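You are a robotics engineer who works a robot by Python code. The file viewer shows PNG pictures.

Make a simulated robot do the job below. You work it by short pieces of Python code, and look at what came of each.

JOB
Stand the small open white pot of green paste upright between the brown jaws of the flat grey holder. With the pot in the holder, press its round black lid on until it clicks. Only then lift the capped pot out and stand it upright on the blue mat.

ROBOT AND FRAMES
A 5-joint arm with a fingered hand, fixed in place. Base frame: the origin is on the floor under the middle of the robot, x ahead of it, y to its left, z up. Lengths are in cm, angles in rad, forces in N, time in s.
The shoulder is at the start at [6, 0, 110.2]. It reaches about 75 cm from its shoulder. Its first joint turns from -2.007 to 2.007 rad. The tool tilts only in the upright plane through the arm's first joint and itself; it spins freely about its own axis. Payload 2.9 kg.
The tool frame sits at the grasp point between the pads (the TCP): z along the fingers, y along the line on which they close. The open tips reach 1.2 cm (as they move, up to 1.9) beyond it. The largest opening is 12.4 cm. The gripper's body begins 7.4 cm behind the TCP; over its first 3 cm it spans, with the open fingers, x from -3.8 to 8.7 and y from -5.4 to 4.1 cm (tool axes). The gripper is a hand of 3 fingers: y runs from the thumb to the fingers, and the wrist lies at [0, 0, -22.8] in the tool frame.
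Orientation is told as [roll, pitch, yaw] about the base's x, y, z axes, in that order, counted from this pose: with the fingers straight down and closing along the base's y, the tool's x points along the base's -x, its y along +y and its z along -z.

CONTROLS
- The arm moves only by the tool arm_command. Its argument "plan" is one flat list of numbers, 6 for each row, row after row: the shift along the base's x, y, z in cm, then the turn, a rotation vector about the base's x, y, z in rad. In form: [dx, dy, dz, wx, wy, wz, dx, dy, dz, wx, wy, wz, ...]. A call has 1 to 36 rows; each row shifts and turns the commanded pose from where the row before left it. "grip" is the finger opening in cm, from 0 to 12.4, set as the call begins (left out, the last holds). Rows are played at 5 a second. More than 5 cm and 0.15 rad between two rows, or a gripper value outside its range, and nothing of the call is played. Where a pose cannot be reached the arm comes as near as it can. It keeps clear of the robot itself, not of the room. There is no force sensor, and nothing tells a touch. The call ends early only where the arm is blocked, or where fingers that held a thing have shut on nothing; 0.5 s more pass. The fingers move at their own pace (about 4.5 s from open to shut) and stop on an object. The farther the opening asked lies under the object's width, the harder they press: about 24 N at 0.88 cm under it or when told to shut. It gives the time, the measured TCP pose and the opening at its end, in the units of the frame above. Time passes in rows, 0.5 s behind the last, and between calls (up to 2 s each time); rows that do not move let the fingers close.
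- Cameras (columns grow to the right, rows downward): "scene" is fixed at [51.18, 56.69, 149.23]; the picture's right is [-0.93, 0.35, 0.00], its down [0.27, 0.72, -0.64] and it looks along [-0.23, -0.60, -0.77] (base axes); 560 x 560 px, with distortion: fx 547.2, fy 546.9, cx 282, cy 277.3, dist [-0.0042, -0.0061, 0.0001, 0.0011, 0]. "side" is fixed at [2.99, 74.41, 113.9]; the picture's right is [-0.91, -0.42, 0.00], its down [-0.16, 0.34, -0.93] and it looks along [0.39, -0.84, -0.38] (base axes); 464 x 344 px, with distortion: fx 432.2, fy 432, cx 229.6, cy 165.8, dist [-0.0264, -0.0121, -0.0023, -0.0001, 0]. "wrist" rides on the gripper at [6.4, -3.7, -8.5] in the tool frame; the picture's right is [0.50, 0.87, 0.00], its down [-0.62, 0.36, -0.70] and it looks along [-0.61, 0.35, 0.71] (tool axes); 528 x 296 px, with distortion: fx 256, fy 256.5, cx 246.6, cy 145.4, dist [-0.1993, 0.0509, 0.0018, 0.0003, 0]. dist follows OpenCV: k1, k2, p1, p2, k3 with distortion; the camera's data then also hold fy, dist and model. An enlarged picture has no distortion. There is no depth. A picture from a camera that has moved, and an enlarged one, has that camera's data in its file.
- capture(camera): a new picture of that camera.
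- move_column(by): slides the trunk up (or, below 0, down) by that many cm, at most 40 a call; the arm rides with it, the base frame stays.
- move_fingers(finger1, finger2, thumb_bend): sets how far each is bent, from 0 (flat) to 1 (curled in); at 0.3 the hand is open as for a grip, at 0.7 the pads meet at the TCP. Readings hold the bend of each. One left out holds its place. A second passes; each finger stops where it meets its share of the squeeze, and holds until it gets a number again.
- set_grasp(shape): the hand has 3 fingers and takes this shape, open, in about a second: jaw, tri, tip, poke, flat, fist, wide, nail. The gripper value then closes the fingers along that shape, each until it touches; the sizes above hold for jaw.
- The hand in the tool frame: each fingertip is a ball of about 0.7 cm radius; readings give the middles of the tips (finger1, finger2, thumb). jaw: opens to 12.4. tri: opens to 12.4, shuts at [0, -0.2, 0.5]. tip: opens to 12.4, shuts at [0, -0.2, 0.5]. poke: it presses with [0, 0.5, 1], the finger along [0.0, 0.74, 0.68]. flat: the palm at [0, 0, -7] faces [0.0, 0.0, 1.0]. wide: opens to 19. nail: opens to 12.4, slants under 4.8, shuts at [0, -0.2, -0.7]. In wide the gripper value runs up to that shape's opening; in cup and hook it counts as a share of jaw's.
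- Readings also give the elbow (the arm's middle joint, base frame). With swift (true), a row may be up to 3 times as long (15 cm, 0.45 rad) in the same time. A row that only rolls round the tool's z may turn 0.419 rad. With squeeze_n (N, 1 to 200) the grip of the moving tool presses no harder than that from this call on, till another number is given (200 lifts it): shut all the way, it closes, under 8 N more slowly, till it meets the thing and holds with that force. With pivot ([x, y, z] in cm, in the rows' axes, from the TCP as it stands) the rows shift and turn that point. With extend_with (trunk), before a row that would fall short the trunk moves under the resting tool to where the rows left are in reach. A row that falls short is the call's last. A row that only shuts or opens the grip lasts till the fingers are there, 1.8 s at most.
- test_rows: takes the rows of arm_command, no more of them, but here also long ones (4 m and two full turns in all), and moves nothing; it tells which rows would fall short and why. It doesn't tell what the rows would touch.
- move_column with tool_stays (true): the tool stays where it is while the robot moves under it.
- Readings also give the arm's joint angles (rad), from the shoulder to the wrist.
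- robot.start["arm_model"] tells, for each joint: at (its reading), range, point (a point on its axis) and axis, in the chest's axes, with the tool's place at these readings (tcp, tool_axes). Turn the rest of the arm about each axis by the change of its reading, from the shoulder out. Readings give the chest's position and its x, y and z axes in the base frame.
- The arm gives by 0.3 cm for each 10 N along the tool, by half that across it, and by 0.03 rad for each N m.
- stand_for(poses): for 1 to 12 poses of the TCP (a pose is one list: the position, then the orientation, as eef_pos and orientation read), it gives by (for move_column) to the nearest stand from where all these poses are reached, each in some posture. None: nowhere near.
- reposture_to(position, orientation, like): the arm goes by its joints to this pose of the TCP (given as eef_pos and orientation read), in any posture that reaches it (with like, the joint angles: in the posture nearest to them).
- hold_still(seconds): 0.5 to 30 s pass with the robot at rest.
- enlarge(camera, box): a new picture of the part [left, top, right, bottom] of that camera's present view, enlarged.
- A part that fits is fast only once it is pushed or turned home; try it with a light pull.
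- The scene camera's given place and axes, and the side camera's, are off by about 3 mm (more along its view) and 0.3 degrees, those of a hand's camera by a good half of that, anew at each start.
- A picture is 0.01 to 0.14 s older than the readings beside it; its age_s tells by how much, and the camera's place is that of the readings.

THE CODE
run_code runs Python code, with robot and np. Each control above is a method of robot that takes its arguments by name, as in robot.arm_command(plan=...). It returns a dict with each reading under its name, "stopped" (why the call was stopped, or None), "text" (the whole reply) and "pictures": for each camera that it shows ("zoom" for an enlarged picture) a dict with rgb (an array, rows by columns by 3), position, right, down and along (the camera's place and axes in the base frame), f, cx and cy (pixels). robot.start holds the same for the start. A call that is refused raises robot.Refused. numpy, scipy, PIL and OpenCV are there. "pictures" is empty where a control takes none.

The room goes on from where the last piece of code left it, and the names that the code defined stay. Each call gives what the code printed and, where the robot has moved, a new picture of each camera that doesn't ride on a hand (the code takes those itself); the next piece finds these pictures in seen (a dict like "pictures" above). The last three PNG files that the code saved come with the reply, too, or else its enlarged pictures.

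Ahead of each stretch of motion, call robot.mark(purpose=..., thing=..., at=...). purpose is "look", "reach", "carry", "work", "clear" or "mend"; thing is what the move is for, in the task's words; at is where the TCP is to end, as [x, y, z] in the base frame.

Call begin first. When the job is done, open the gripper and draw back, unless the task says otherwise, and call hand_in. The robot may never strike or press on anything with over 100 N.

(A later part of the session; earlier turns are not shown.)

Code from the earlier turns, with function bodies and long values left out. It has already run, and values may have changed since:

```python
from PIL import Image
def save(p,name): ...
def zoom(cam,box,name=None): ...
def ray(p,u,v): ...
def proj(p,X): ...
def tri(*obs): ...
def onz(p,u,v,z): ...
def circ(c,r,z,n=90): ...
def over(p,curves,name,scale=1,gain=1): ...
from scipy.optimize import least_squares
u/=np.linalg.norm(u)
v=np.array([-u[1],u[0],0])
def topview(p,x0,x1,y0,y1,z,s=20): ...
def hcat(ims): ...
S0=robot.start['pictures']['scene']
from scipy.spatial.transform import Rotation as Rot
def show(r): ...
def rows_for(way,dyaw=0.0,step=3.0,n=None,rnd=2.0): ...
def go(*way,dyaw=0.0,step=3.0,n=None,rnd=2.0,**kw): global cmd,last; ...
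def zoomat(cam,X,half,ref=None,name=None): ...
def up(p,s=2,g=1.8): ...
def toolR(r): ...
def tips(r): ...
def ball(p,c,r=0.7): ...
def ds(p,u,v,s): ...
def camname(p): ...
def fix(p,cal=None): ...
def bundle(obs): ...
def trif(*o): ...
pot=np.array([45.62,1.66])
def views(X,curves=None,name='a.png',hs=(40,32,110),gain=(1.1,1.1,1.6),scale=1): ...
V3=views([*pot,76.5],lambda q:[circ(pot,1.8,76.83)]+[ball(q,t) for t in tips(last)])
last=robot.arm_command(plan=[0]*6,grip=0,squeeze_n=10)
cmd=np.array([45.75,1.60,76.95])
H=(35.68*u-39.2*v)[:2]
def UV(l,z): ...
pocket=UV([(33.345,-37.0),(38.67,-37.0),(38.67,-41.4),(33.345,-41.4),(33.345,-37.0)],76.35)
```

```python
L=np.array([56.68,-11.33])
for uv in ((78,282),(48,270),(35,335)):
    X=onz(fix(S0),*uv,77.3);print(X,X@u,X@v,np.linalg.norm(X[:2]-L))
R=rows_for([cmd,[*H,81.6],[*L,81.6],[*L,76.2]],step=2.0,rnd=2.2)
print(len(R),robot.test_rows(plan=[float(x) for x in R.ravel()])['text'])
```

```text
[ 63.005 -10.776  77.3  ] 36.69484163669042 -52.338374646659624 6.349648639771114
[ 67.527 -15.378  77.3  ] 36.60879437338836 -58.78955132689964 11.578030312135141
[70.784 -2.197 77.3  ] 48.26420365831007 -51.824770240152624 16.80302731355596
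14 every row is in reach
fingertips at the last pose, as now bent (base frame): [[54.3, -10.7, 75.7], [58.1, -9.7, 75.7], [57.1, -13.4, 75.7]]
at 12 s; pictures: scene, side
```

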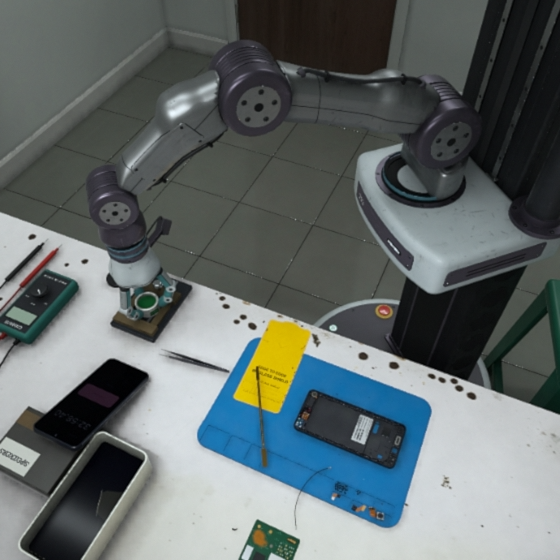

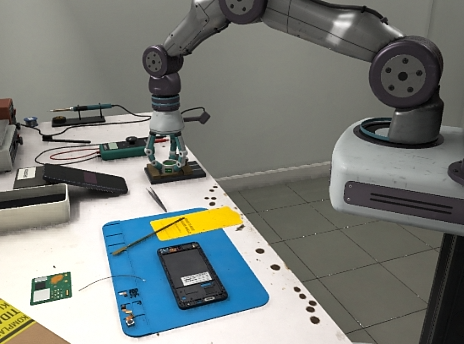

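```python
robot.mark(purpose='clear',thing='small open white pot of green paste',at=[*H,77.9])
last=robot.arm_command(plan=[0]*6,grip=4.3);show(last)
robot.mark(purpose='reach',thing='round black lid',at=[*L,76.2])
go([*H,81.3],[*L,81.3],[*L,77.4],step=2.0,rnd=2.0,grip=5.0)
r7=last
V7=views([*L,76],lambda q:[circ(L,1.9,75.42),circ(H,1.8,77.75),circ(last['eef_pos'],1.9,75.42)],hs=(48,36,120))
```

```text
{'stopped': None, 't': 12.9, 'eef_pos': [53.0, -2.26, 77.89], 'orientation': [-0.001, 0.002, 0.268], 'gripper_width': 4.14, 'bend': [0.56, 0.58, 0.56], 'fingertips': [[2.35, 1.38, 0.58], [-2.27, 1.36, 0.37], [-0.01, -2.72, 0.46]], 'joint angles': [0.049, 1.091, 0.0, 1.185, 0.0, 0.869, -1.887], 'chest position': [-0.05, 0.16, 102.3]}
{'stopped': None, 't': 15.8, 'eef_pos': [56.78, -11.22, 77.48], 'orientation': [0.001, 0.002, 0.268], 'gripper_width': 5.0, 'bend': [0.54, 0.54, 0.54], 'fingertips': [[2.7, 1.71, 0.48], [-2.7, 1.62, 0.56], [-0.01, -3.25, 0.48]], 'joint angles': [0.222, 1.377, 0.0, 0.532, 0.0, 1.236, -2.059], 'chest position': [0.0, 0.14, 102.3]}
cmd [ 56.68 -11.33  77.4 ]
at 16 s; pictures: scene, side, a.png, b.png, c.png
```

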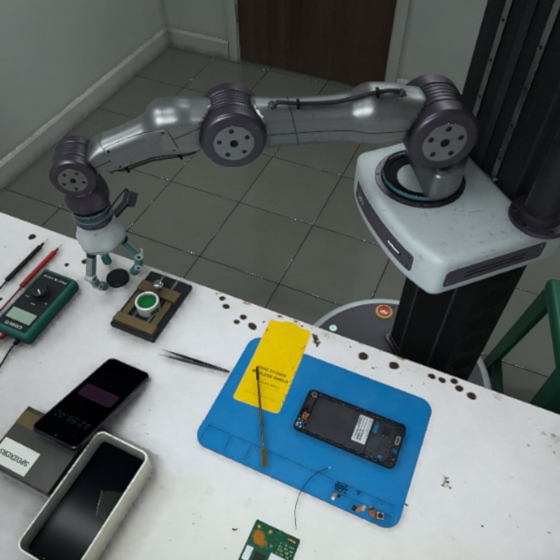

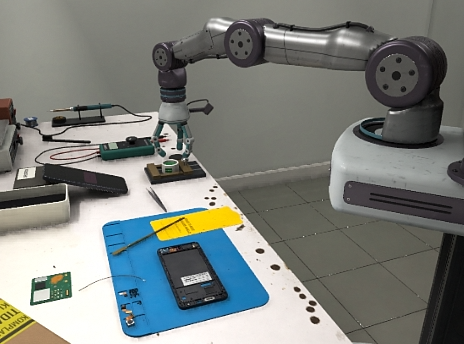

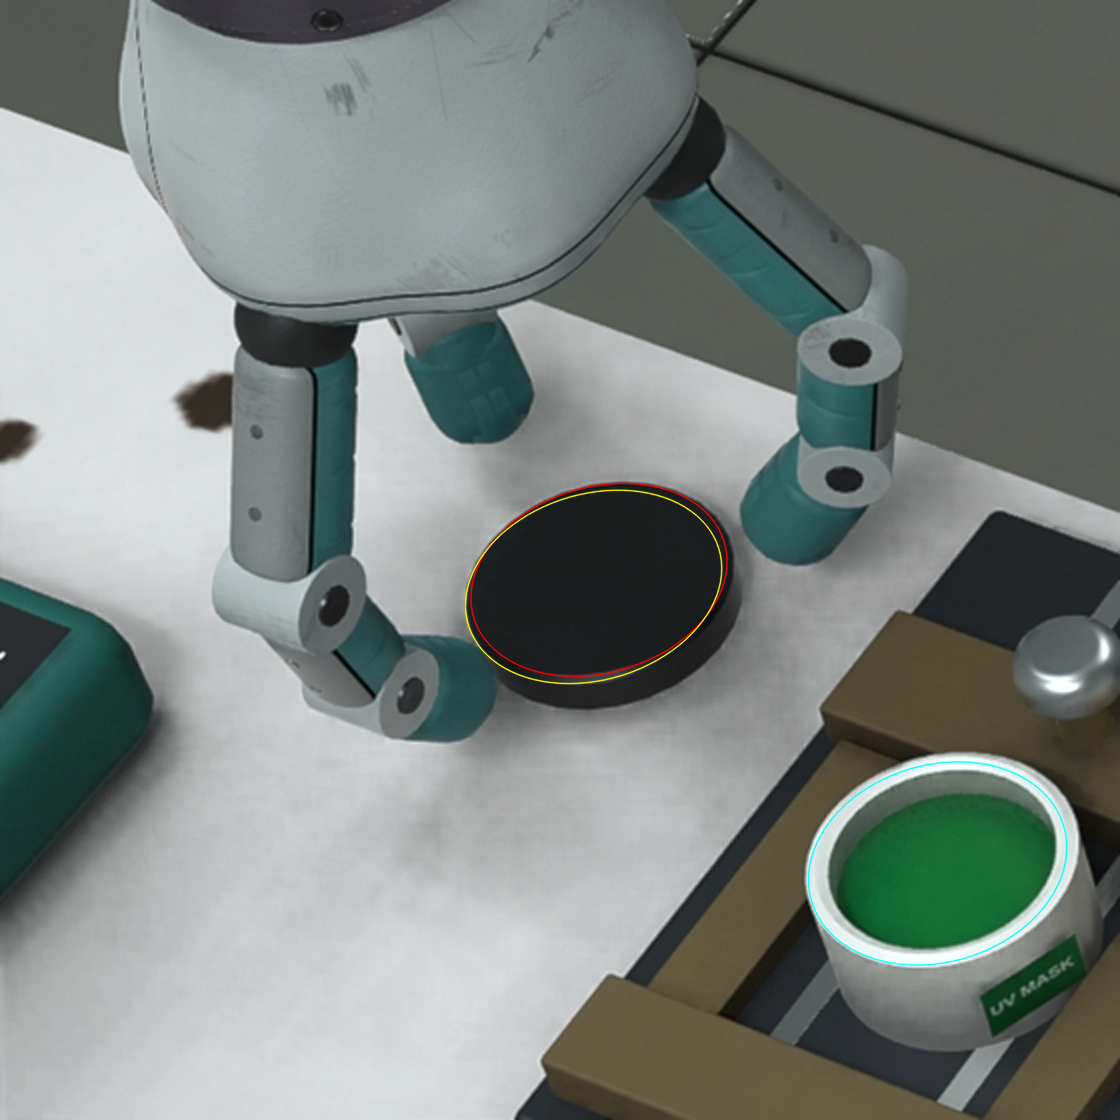

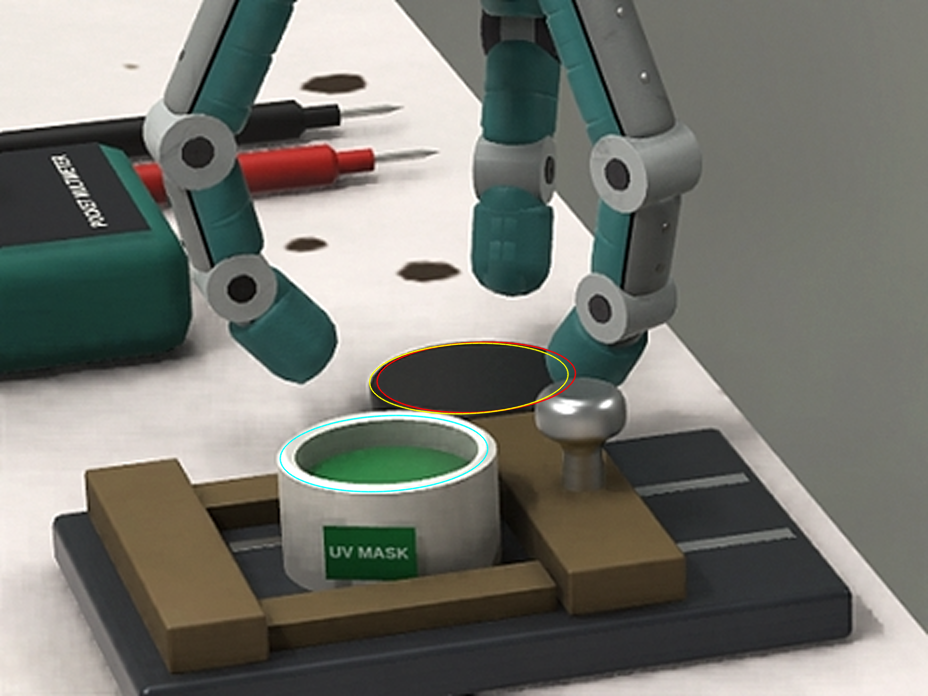

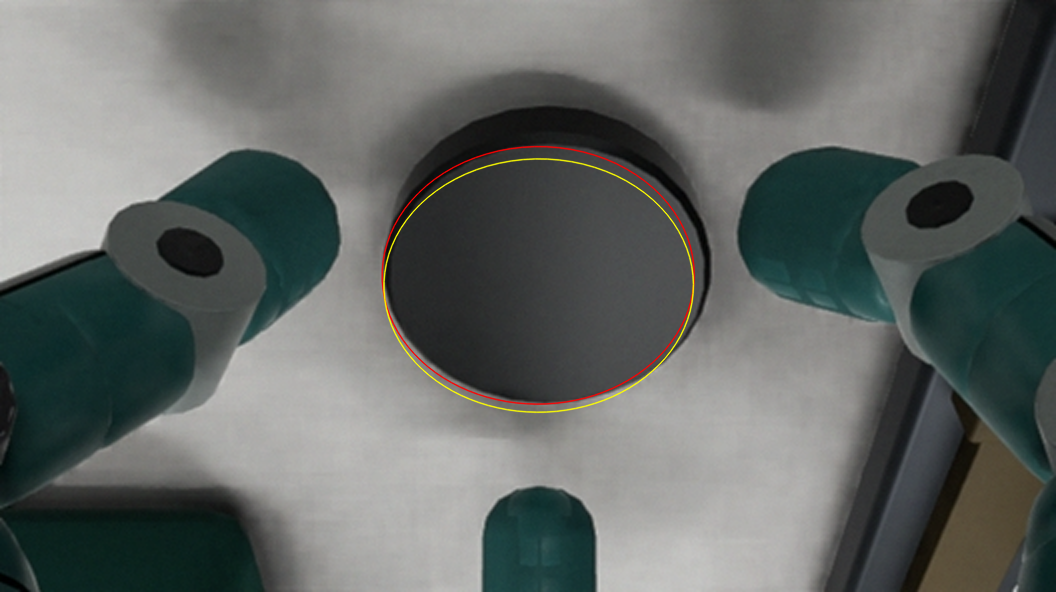

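```python
def zat(p,uv,xy):
    o,d=ray(fix(p),*uv);t=((np.array(xy)-o[:2])@d[:2])/(d[:2]@d[:2]);return o+t*d
print(zat(V7[1],(149.75,191.3),L+3.15*u[:2]), zat(V3[1],(120,222),np.array([45.75,1.6])+3.35*u[:2]))
go([L[0]-0.06,L[1]-0.03,76.2],n=4)
r8=last
V8=views([*L,76],lambda q:[circ(L,1.9,75.42)],hs=(42,34,120))
```

```text
[59.124 -8.94  75.719] [48.235  4.061 75.349]
{'stopped': None, 't': 16.8, 'eef_pos': [56.55, -11.49, 76.23], 'orientation': [-0.001, 0.002, 0.268], 'gripper_width': 5.01, 'bend': [0.54, 0.54, 0.54], 'fingertips': [[2.7, 1.71, 0.48], [-2.7, 1.62, 0.56], [-0.01, -3.25, 0.48]], 'joint angles': [0.222, 1.396, 0.0, 0.534, 0.0, 1.213, -2.061], 'chest position': [-0.02, 0.14, 102.3]}
cmd [ 56.62 -11.36  76.2 ]
at 17 s; pictures: scene, side, a.png, b.png, c.png
```

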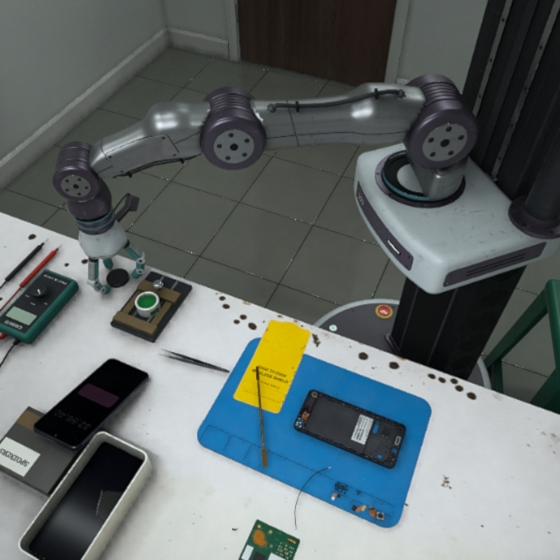

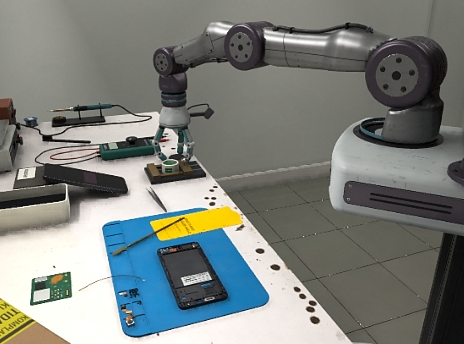

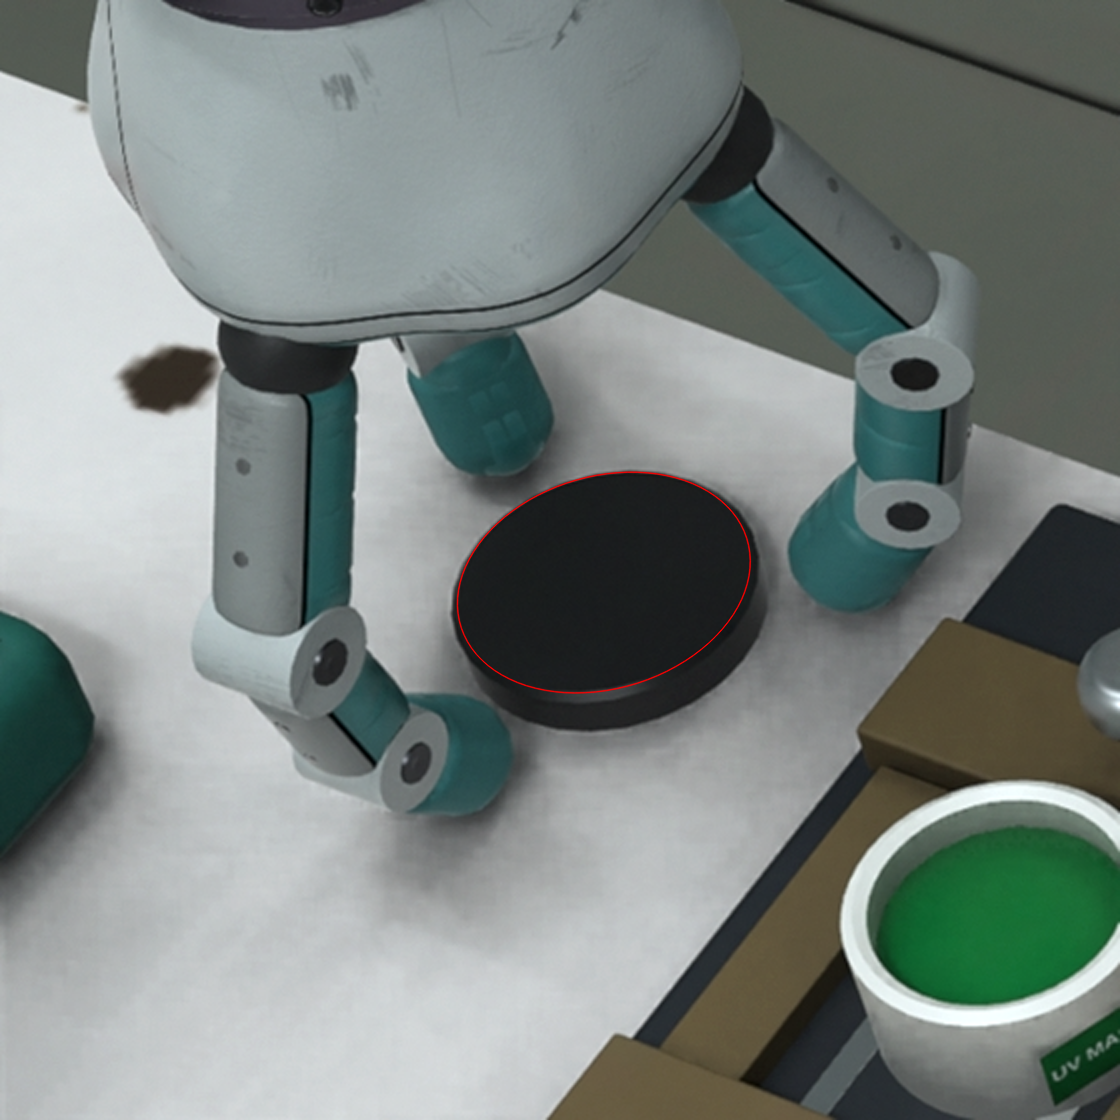

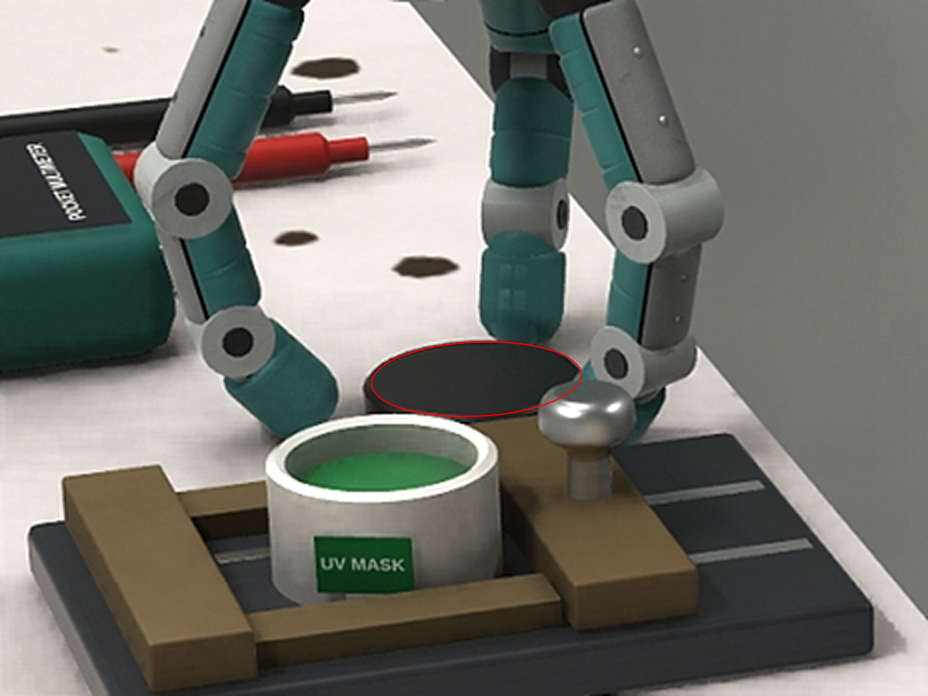

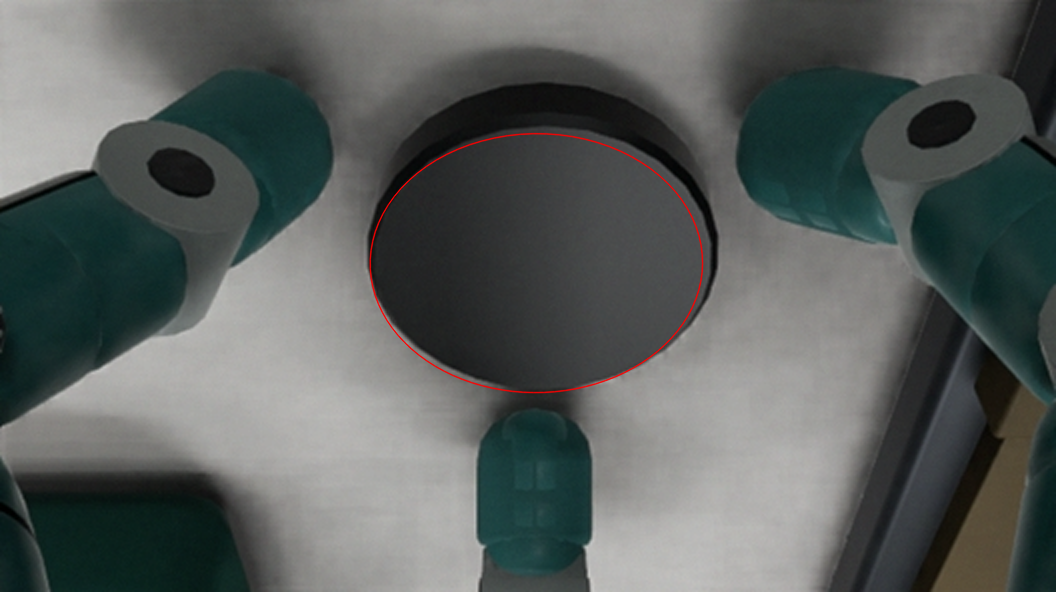

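```python
print(trif(ds(V7[0],410,694,2),ds(V7[1],241,288,2)),trif(ds(V8[0],415,762,2),ds(V8[1],238,341,2)))
print(trif(ds(V7[0],843,479,2),ds(V7[1],598,307,2)),trif(ds(V8[0],907,516,2),ds(V8[1],615,362,2)))
last=robot.arm_command(plan=[0]*6,grip=0,squeeze_n=8);show(last);r9=last
V9=views([*L,76],lambda q:[circ(L,1.9,75.42)],hs=(42,34,120))
```

```text
(array([59.421, -7.675, 78.045]), [0.03362362423199534, 0.03362362423199662]) (array([59.339, -7.75 , 76.956]), [0.019202518778904124, 0.019202518778904037])
(array([52.799, -9.51 , 78.057]), [0.022655595051289848, 0.022655595051291163]) (array([52.692, -9.579, 76.972]), [0.018080351459052124, 0.018080351459060125])
{'stopped': None, 't': 18.1, 'eef_pos': [56.5, -11.51, 76.18], 'orientation': [0.001, 0.002, 0.268], 'gripper_width': 3.73, 'bend': [0.59, 0.58, 0.59], 'fingertips': [[2.17, 1.18, 0.4], [-2.17, 1.34, 0.42], [0.05, -2.33, 0.4]], 'joint angles': [0.223, 1.393, 0.0, 0.545, 0.0, 1.206, -2.061], 'chest position': [-0.02, 0.14, 102.3]}
at 18 s; pictures: scene, side, a.png, b.png, c.png
```

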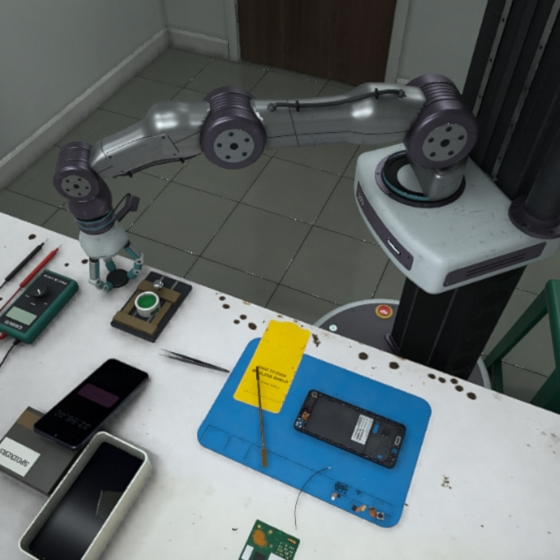

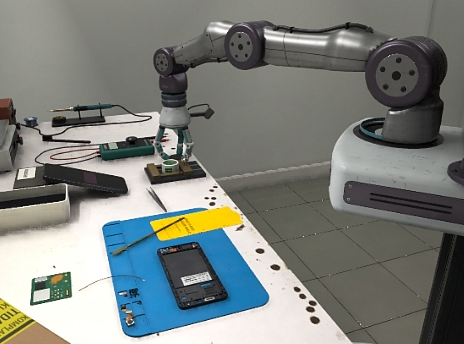

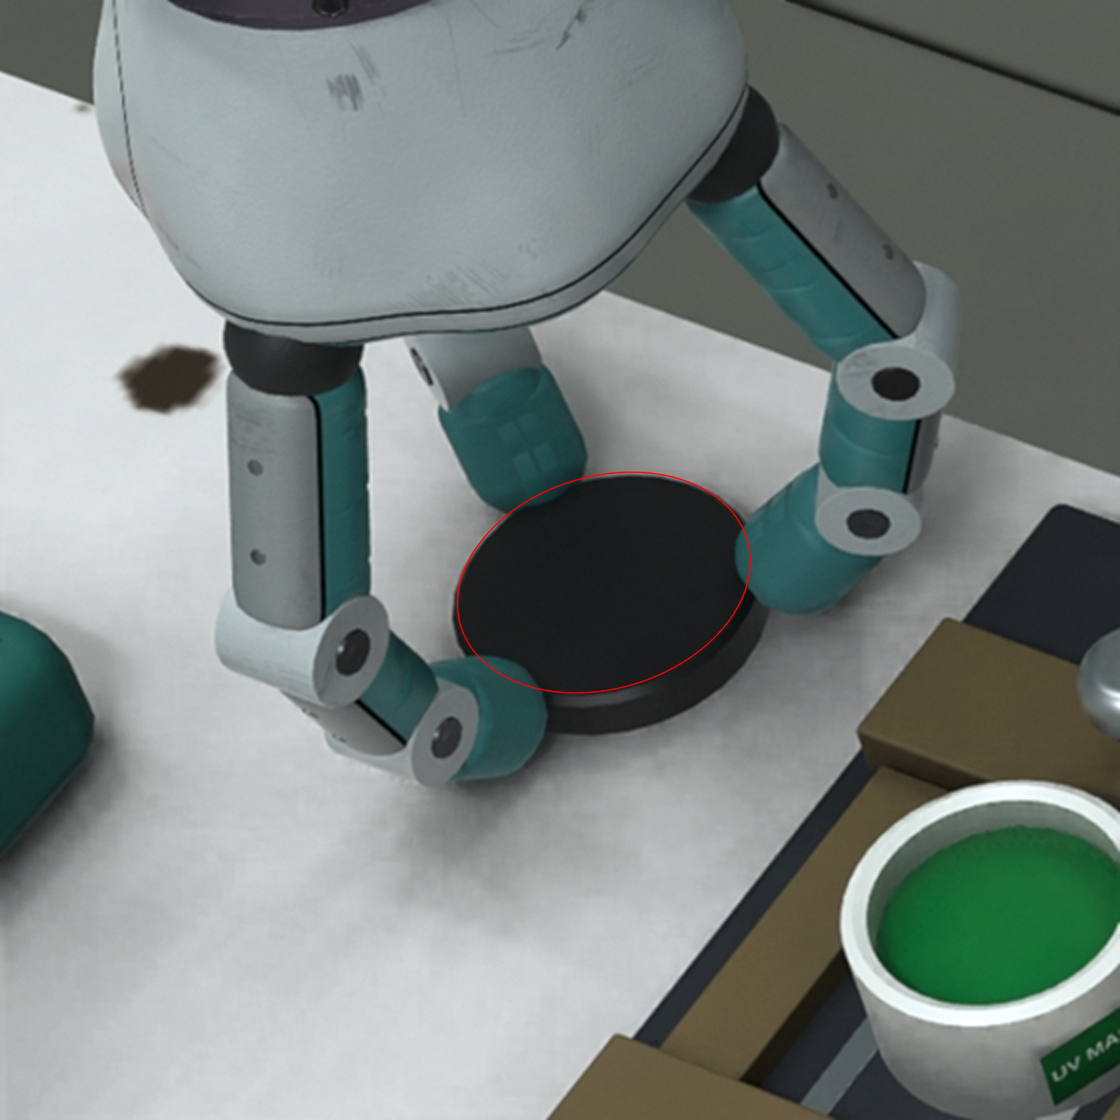

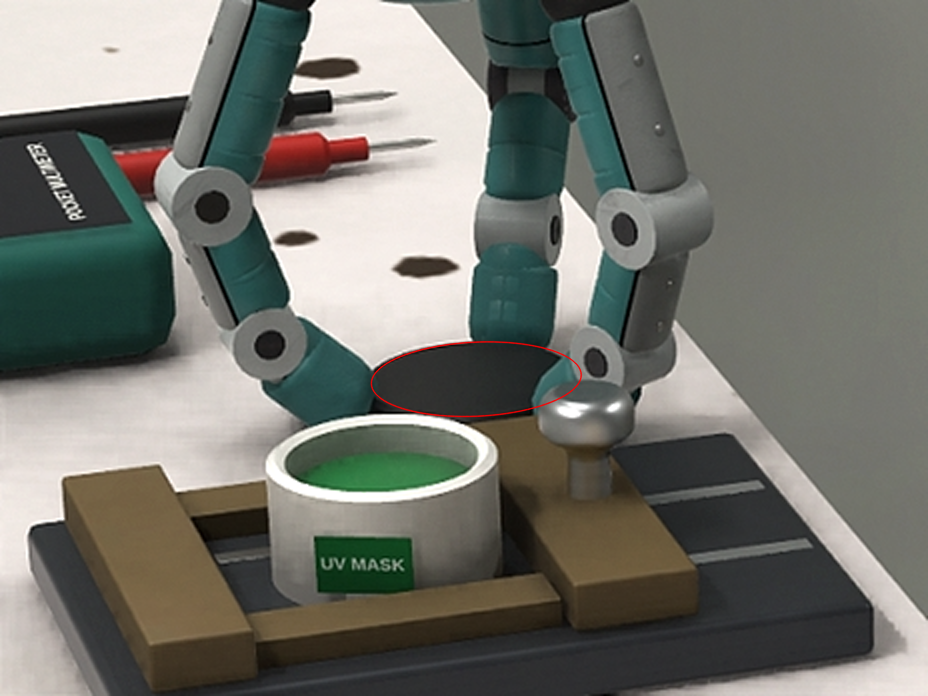

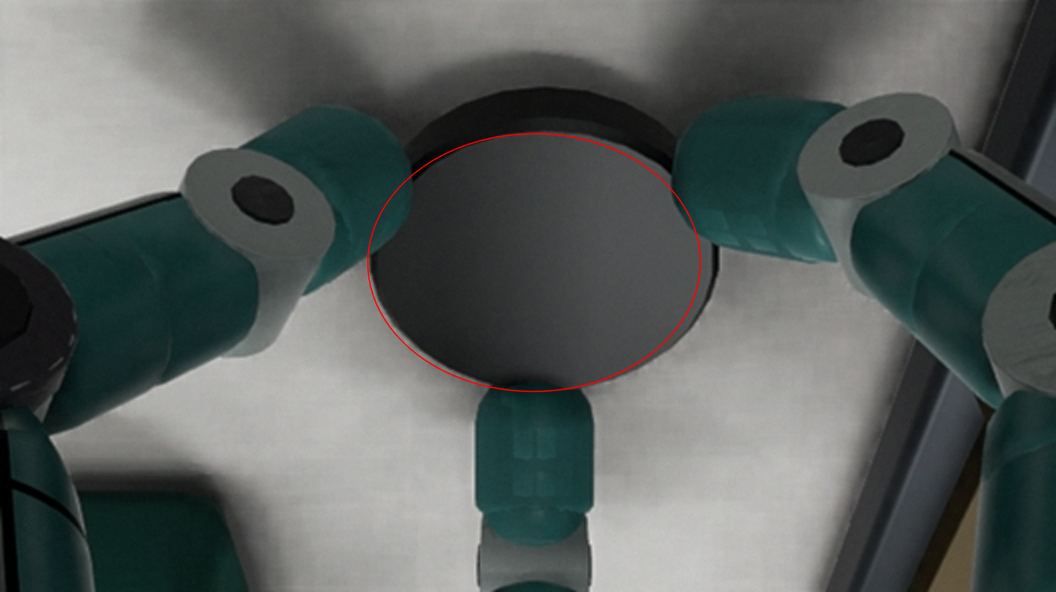

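```python
robot.mark(purpose='carry',thing='round black lid',at=[*H,79.1])
go([cmd[0],cmd[1],78.3],n=5)
r10=last
V10=views([*L,77.3],lambda q:[circ(L,1.9,75.42+2.0)],hs=(42,34,120))
```

```text
{'stopped': None, 't': 19.6, 'eef_pos': [56.55, -11.21, 78.43], 'orientation': [-0.001, 0.002, 0.268], 'gripper_width': 3.62, 'bend': [0.59, 0.58, 0.59], 'fingertips': [[2.05, 1.23, 0.5], [-2.2, 1.29, 0.54], [0.05, -2.33, 0.4]], 'joint angles': [0.222, 1.332, 0.0, 0.583, 0.0, 1.229, -2.059], 'chest position': [0.0, 0.14, 102.3]}
cmd [ 56.62 -11.36  78.3 ]
at 20 s; pictures: scene, side, a.png, b.png, c.png
```

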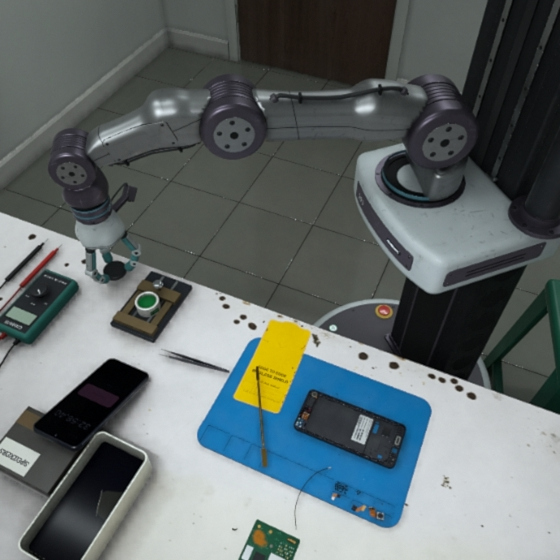

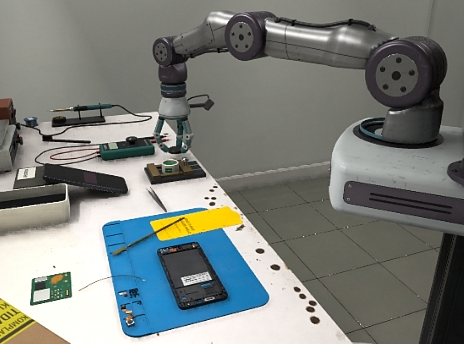

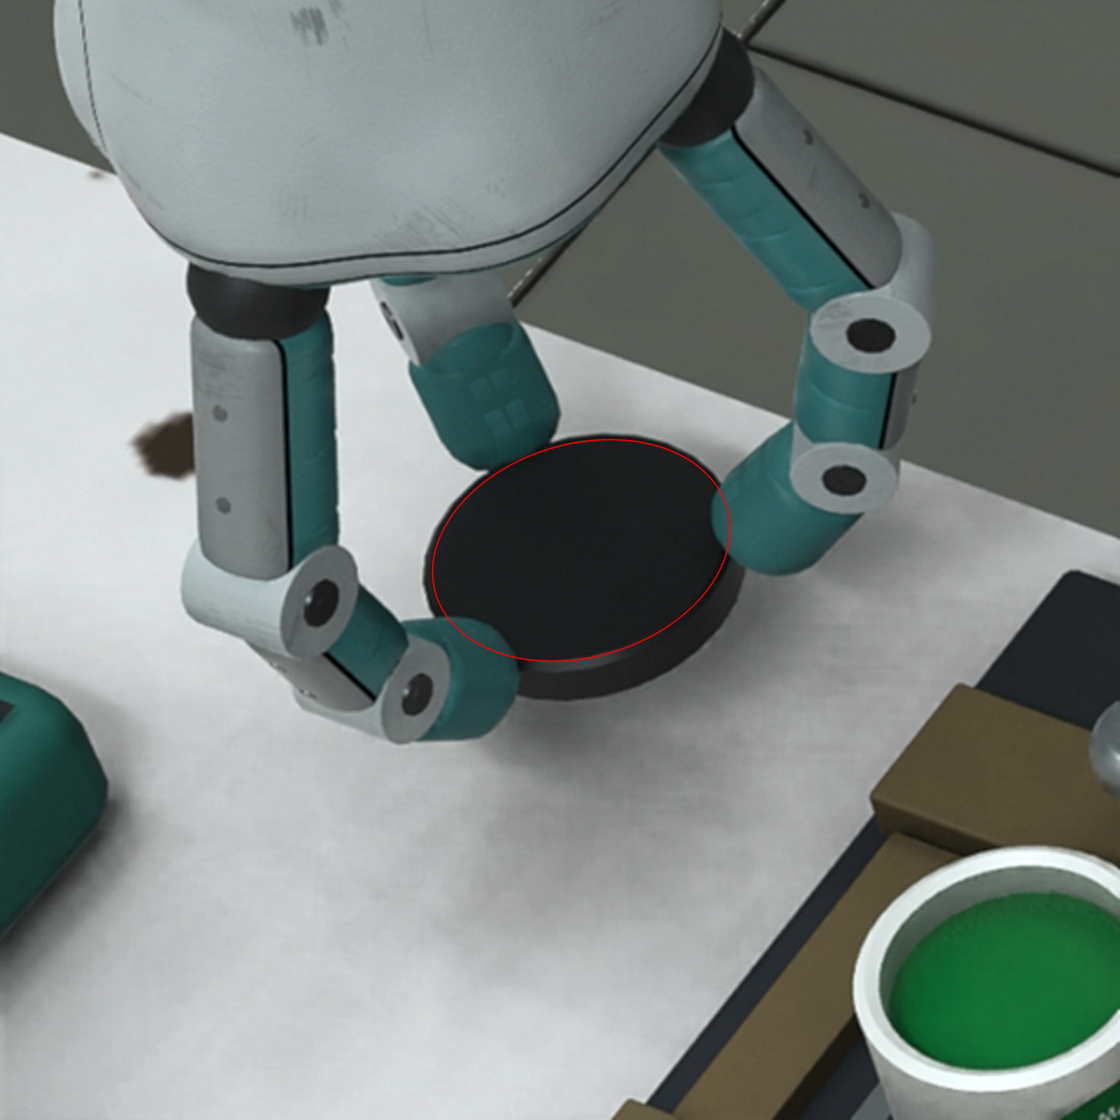

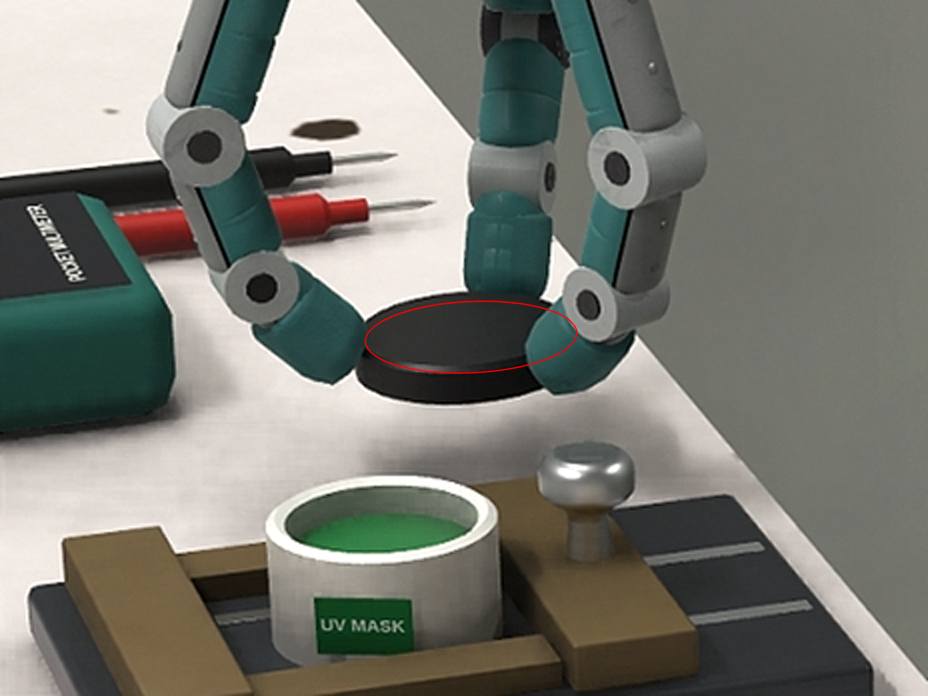

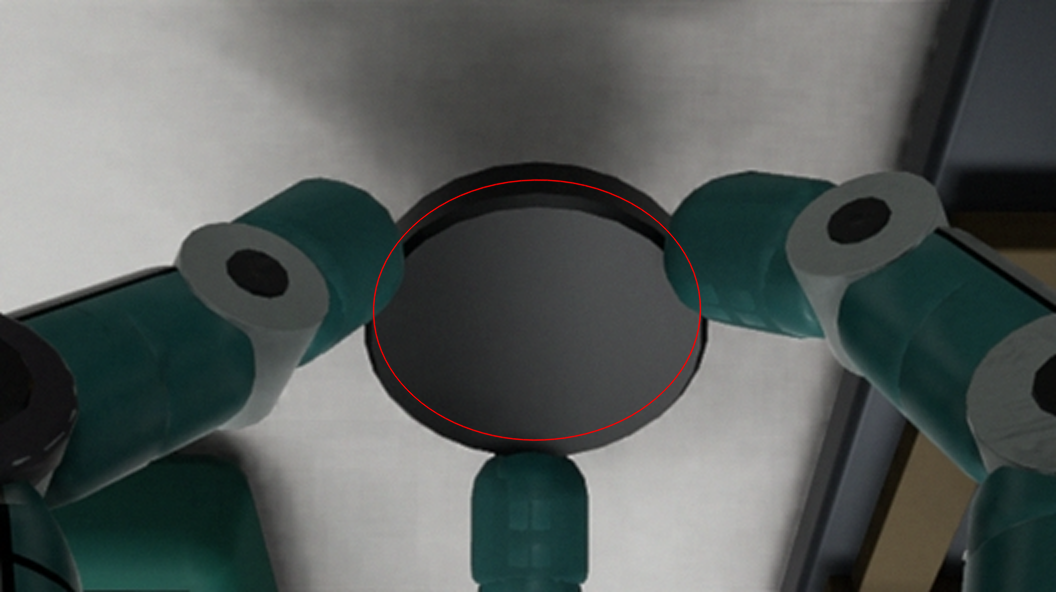

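```python
sPot=zoomat('scene',[*H,77.5],24);dPot=zoomat('side',[*H,77.5],20)
go([cmd[0],cmd[1],81.0],[*H,81.0],[*H,79.7],step=1.6,rnd=2.0)
r11=last
V11=views([*H,78.3],lambda q:[],hs=(30,24,100),gain=(1.6,1.4,2.0))
```

```text
{'stopped': None, 't': 22.6, 'eef_pos': [52.85, -2.15, 79.79], 'orientation': [-0.001, 0.002, 0.268], 'gripper_width': 3.65, 'bend': [0.59, 0.58, 0.59], 'fingertips': [[2.05, 1.23, 0.5], [-2.2, 1.29, 0.54], [0.05, -2.33, 0.4]], 'joint angles': [0.047, 1.044, 0.0, 1.196, 0.0, 0.904, -1.885], 'chest position': [-0.02, 0.19, 102.3]}
cmd [52.959 -2.249 79.7  ]
at 23 s; pictures: scene, side, a.png, b.png, c.png
```

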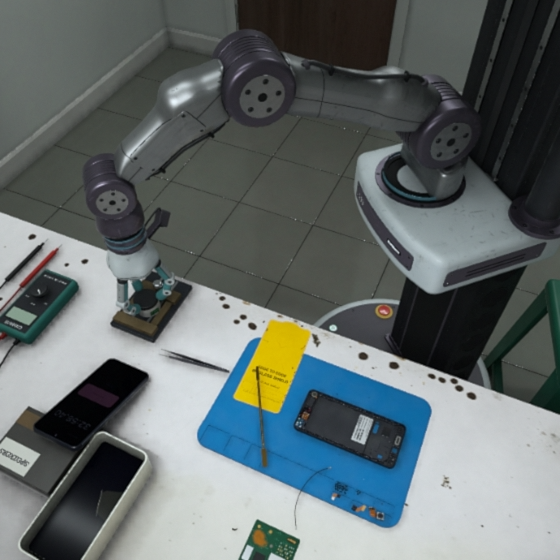

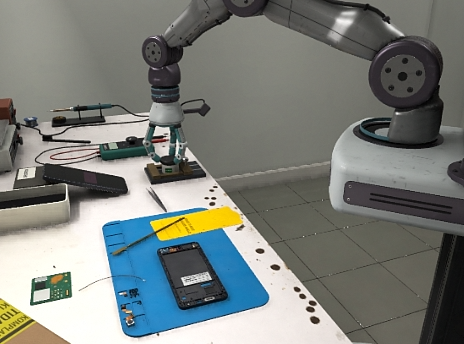

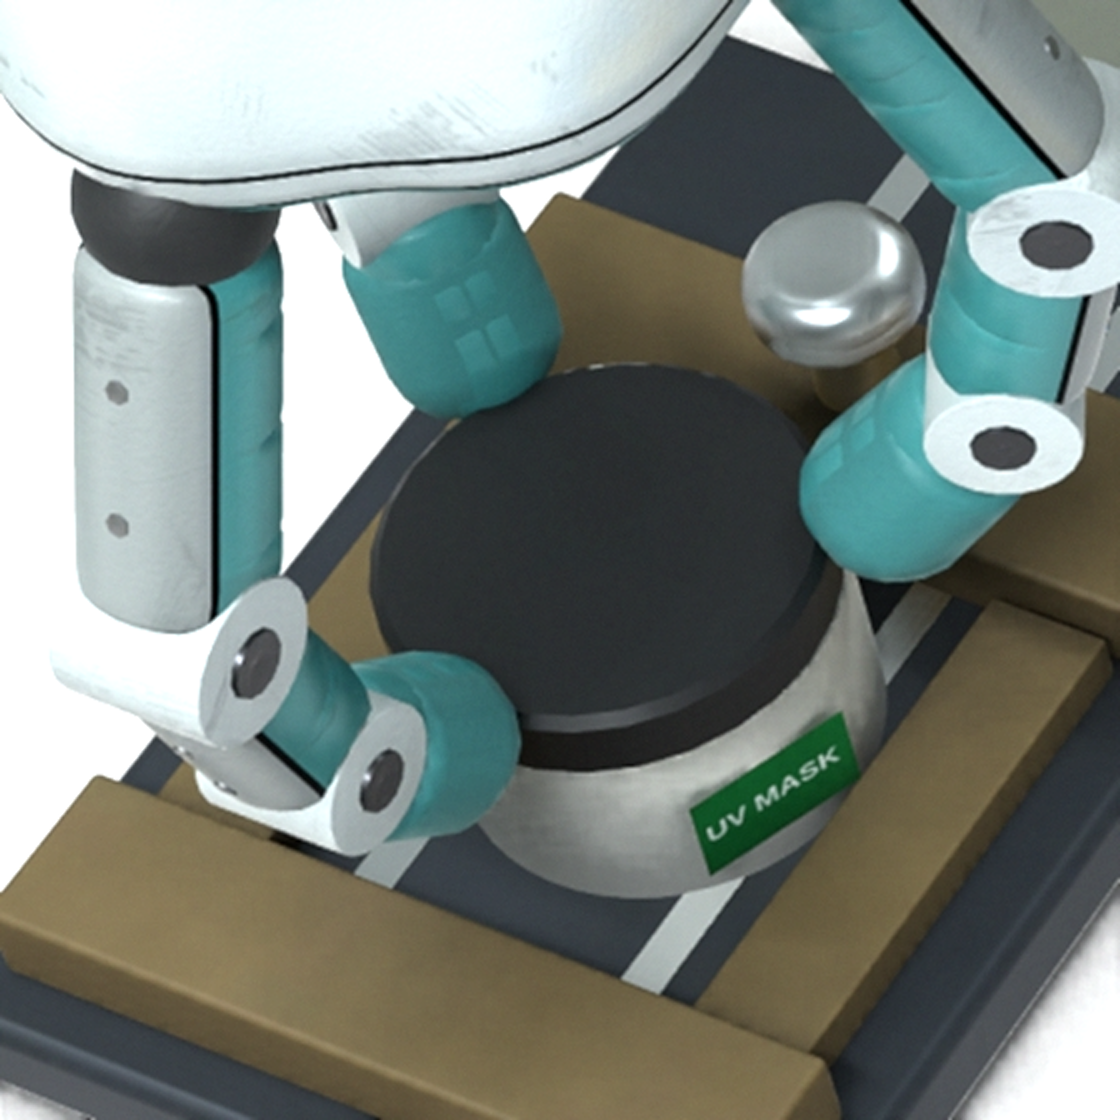

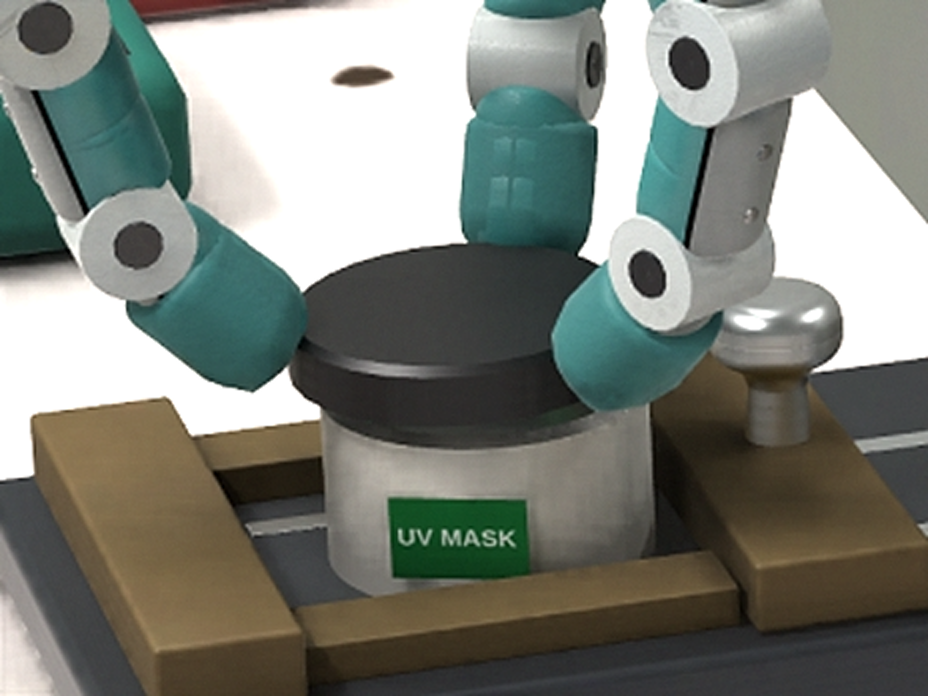

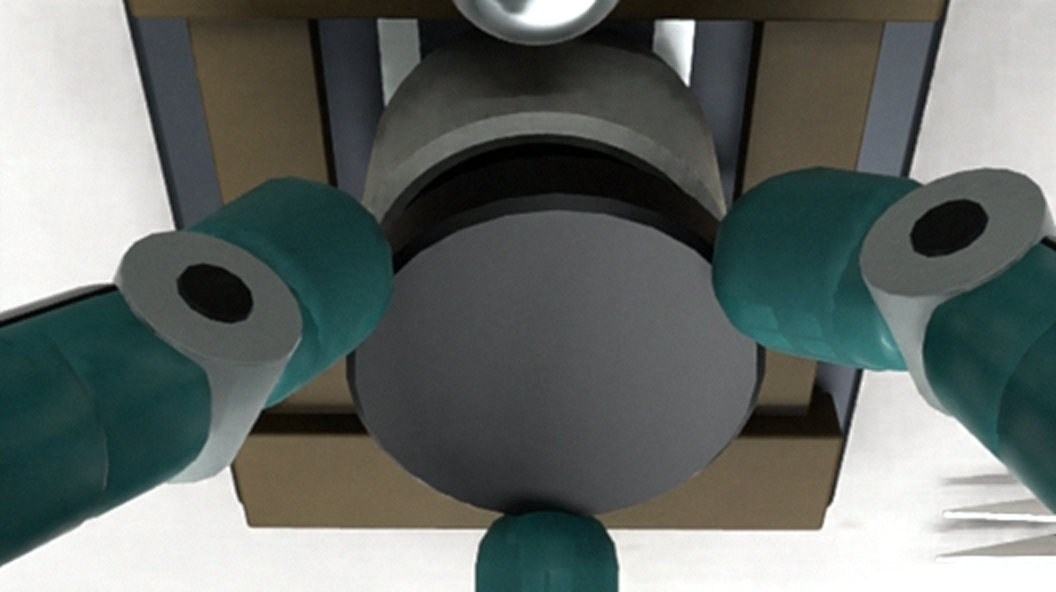

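```python
def ring(x,r,dz,n=720):
    R=Rot.from_rotvec([x[3],x[4],0]).as_matrix() if len(x)>3 else np.eye(3)
    return circ([0,0],r,dz,n)@R.T+x[:3]
def fitrings(items,x0):
    def res(x):
        out=[]
        for p,r,dz,s,l in items:
            q=fix(p);c=(proj(q,ring(x,r,dz))+0.5)*s-0.5
            k=((x[:3]-q['position'])@q['along'])/q['f']/s
            for pt in l:
                i=np.argmin(np.linalg.norm(c[:-1]-pt,axis=1));t=c[i+1]-c[i];t/=np.linalg.norm(t)
                d=np.array(pt)-c[i];out.append((d[0]*t[1]-d[1]*t[0])*k)
        return np.array(out)
    s=least_squares(res,np.array(x0,float),diff_step=None);return s.x,np.sqrt(np.mean(s.fun**2))
s_,d_,w_=V11
lid_f=[(s_,1.88,0,2,[(384,560),(400,490),(540,716),(620,708),(700,678),(765,622),(800,560),(640,366),(740,388)]),
       (d_,1.88,0,2,[(320,344),(370,361),(430,367),(500,362),(545,352),(330,276),(380,255),(440,244),(570,254)]),
       (s_,2.0,-0.12,2,[(371,570),(378,530)])]
xl,e=fitrings(lid_f,[*H,78.9,0,0]);print('lid fixed cams',xl,e,xl[:3]@u,xl[:3]@v)
xw,e=fitrings([(w_,1.88,0,2,[(560,210),(480,220),(420,252),(640,226),(700,262),(356,360),(757,360),(400,467),(460,502),(660,498),(715,458)])],[*H,78.9,0,0]);print('lid wrist',xw,e,xw[:3]@u,xw[:3]@v)
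xpw,e=fitrings([(w_,1.9,-0.12,2,[(540,112),(470,124),(410,155),(620,124),(680,156)]),(w_,1.78,0,2,[(545,134),(470,148),(620,148)]),(w_,1.9,-1.88,2,[(400,95),(435,62),(660,63),(695,97)])],[*H,77.78]);print('pot wrist',xpw,e,xpw@u,xpw@v)
Image.fromarray(hcat([over(fix(p),[circ(H,1.78,77.78),circ(H,1.55,77.78)],None,scale=1.6,gain=0.9) for p in (sPot,dPot)])).save('a.png')
Image.fromarray(hcat([over(fix(p),[ring(xl,1.88,0),ring(xl,2,-0.12),ring(xl,2,-0.55),circ(H,1.9,75.9)],None,scale=1.6,gain=1.5) for p in (s_,d_)])).save('b.png')
```

```text
lid fixed cams [52.995 -2.032 78.884 -0.027  0.01 ] 0.024211131233444406 35.85979307467724 -39.072409736367646
lid wrist [52.972 -1.993 79.058  0.003  0.011] 0.012877393644258809 35.871361972554986 -39.0291635256267
pot wrist [52.768 -2.313 78.243] 0.016369842537467504 35.50055583291462 -39.10968954095242
at 23 s; pictures: a.png, b.png
```

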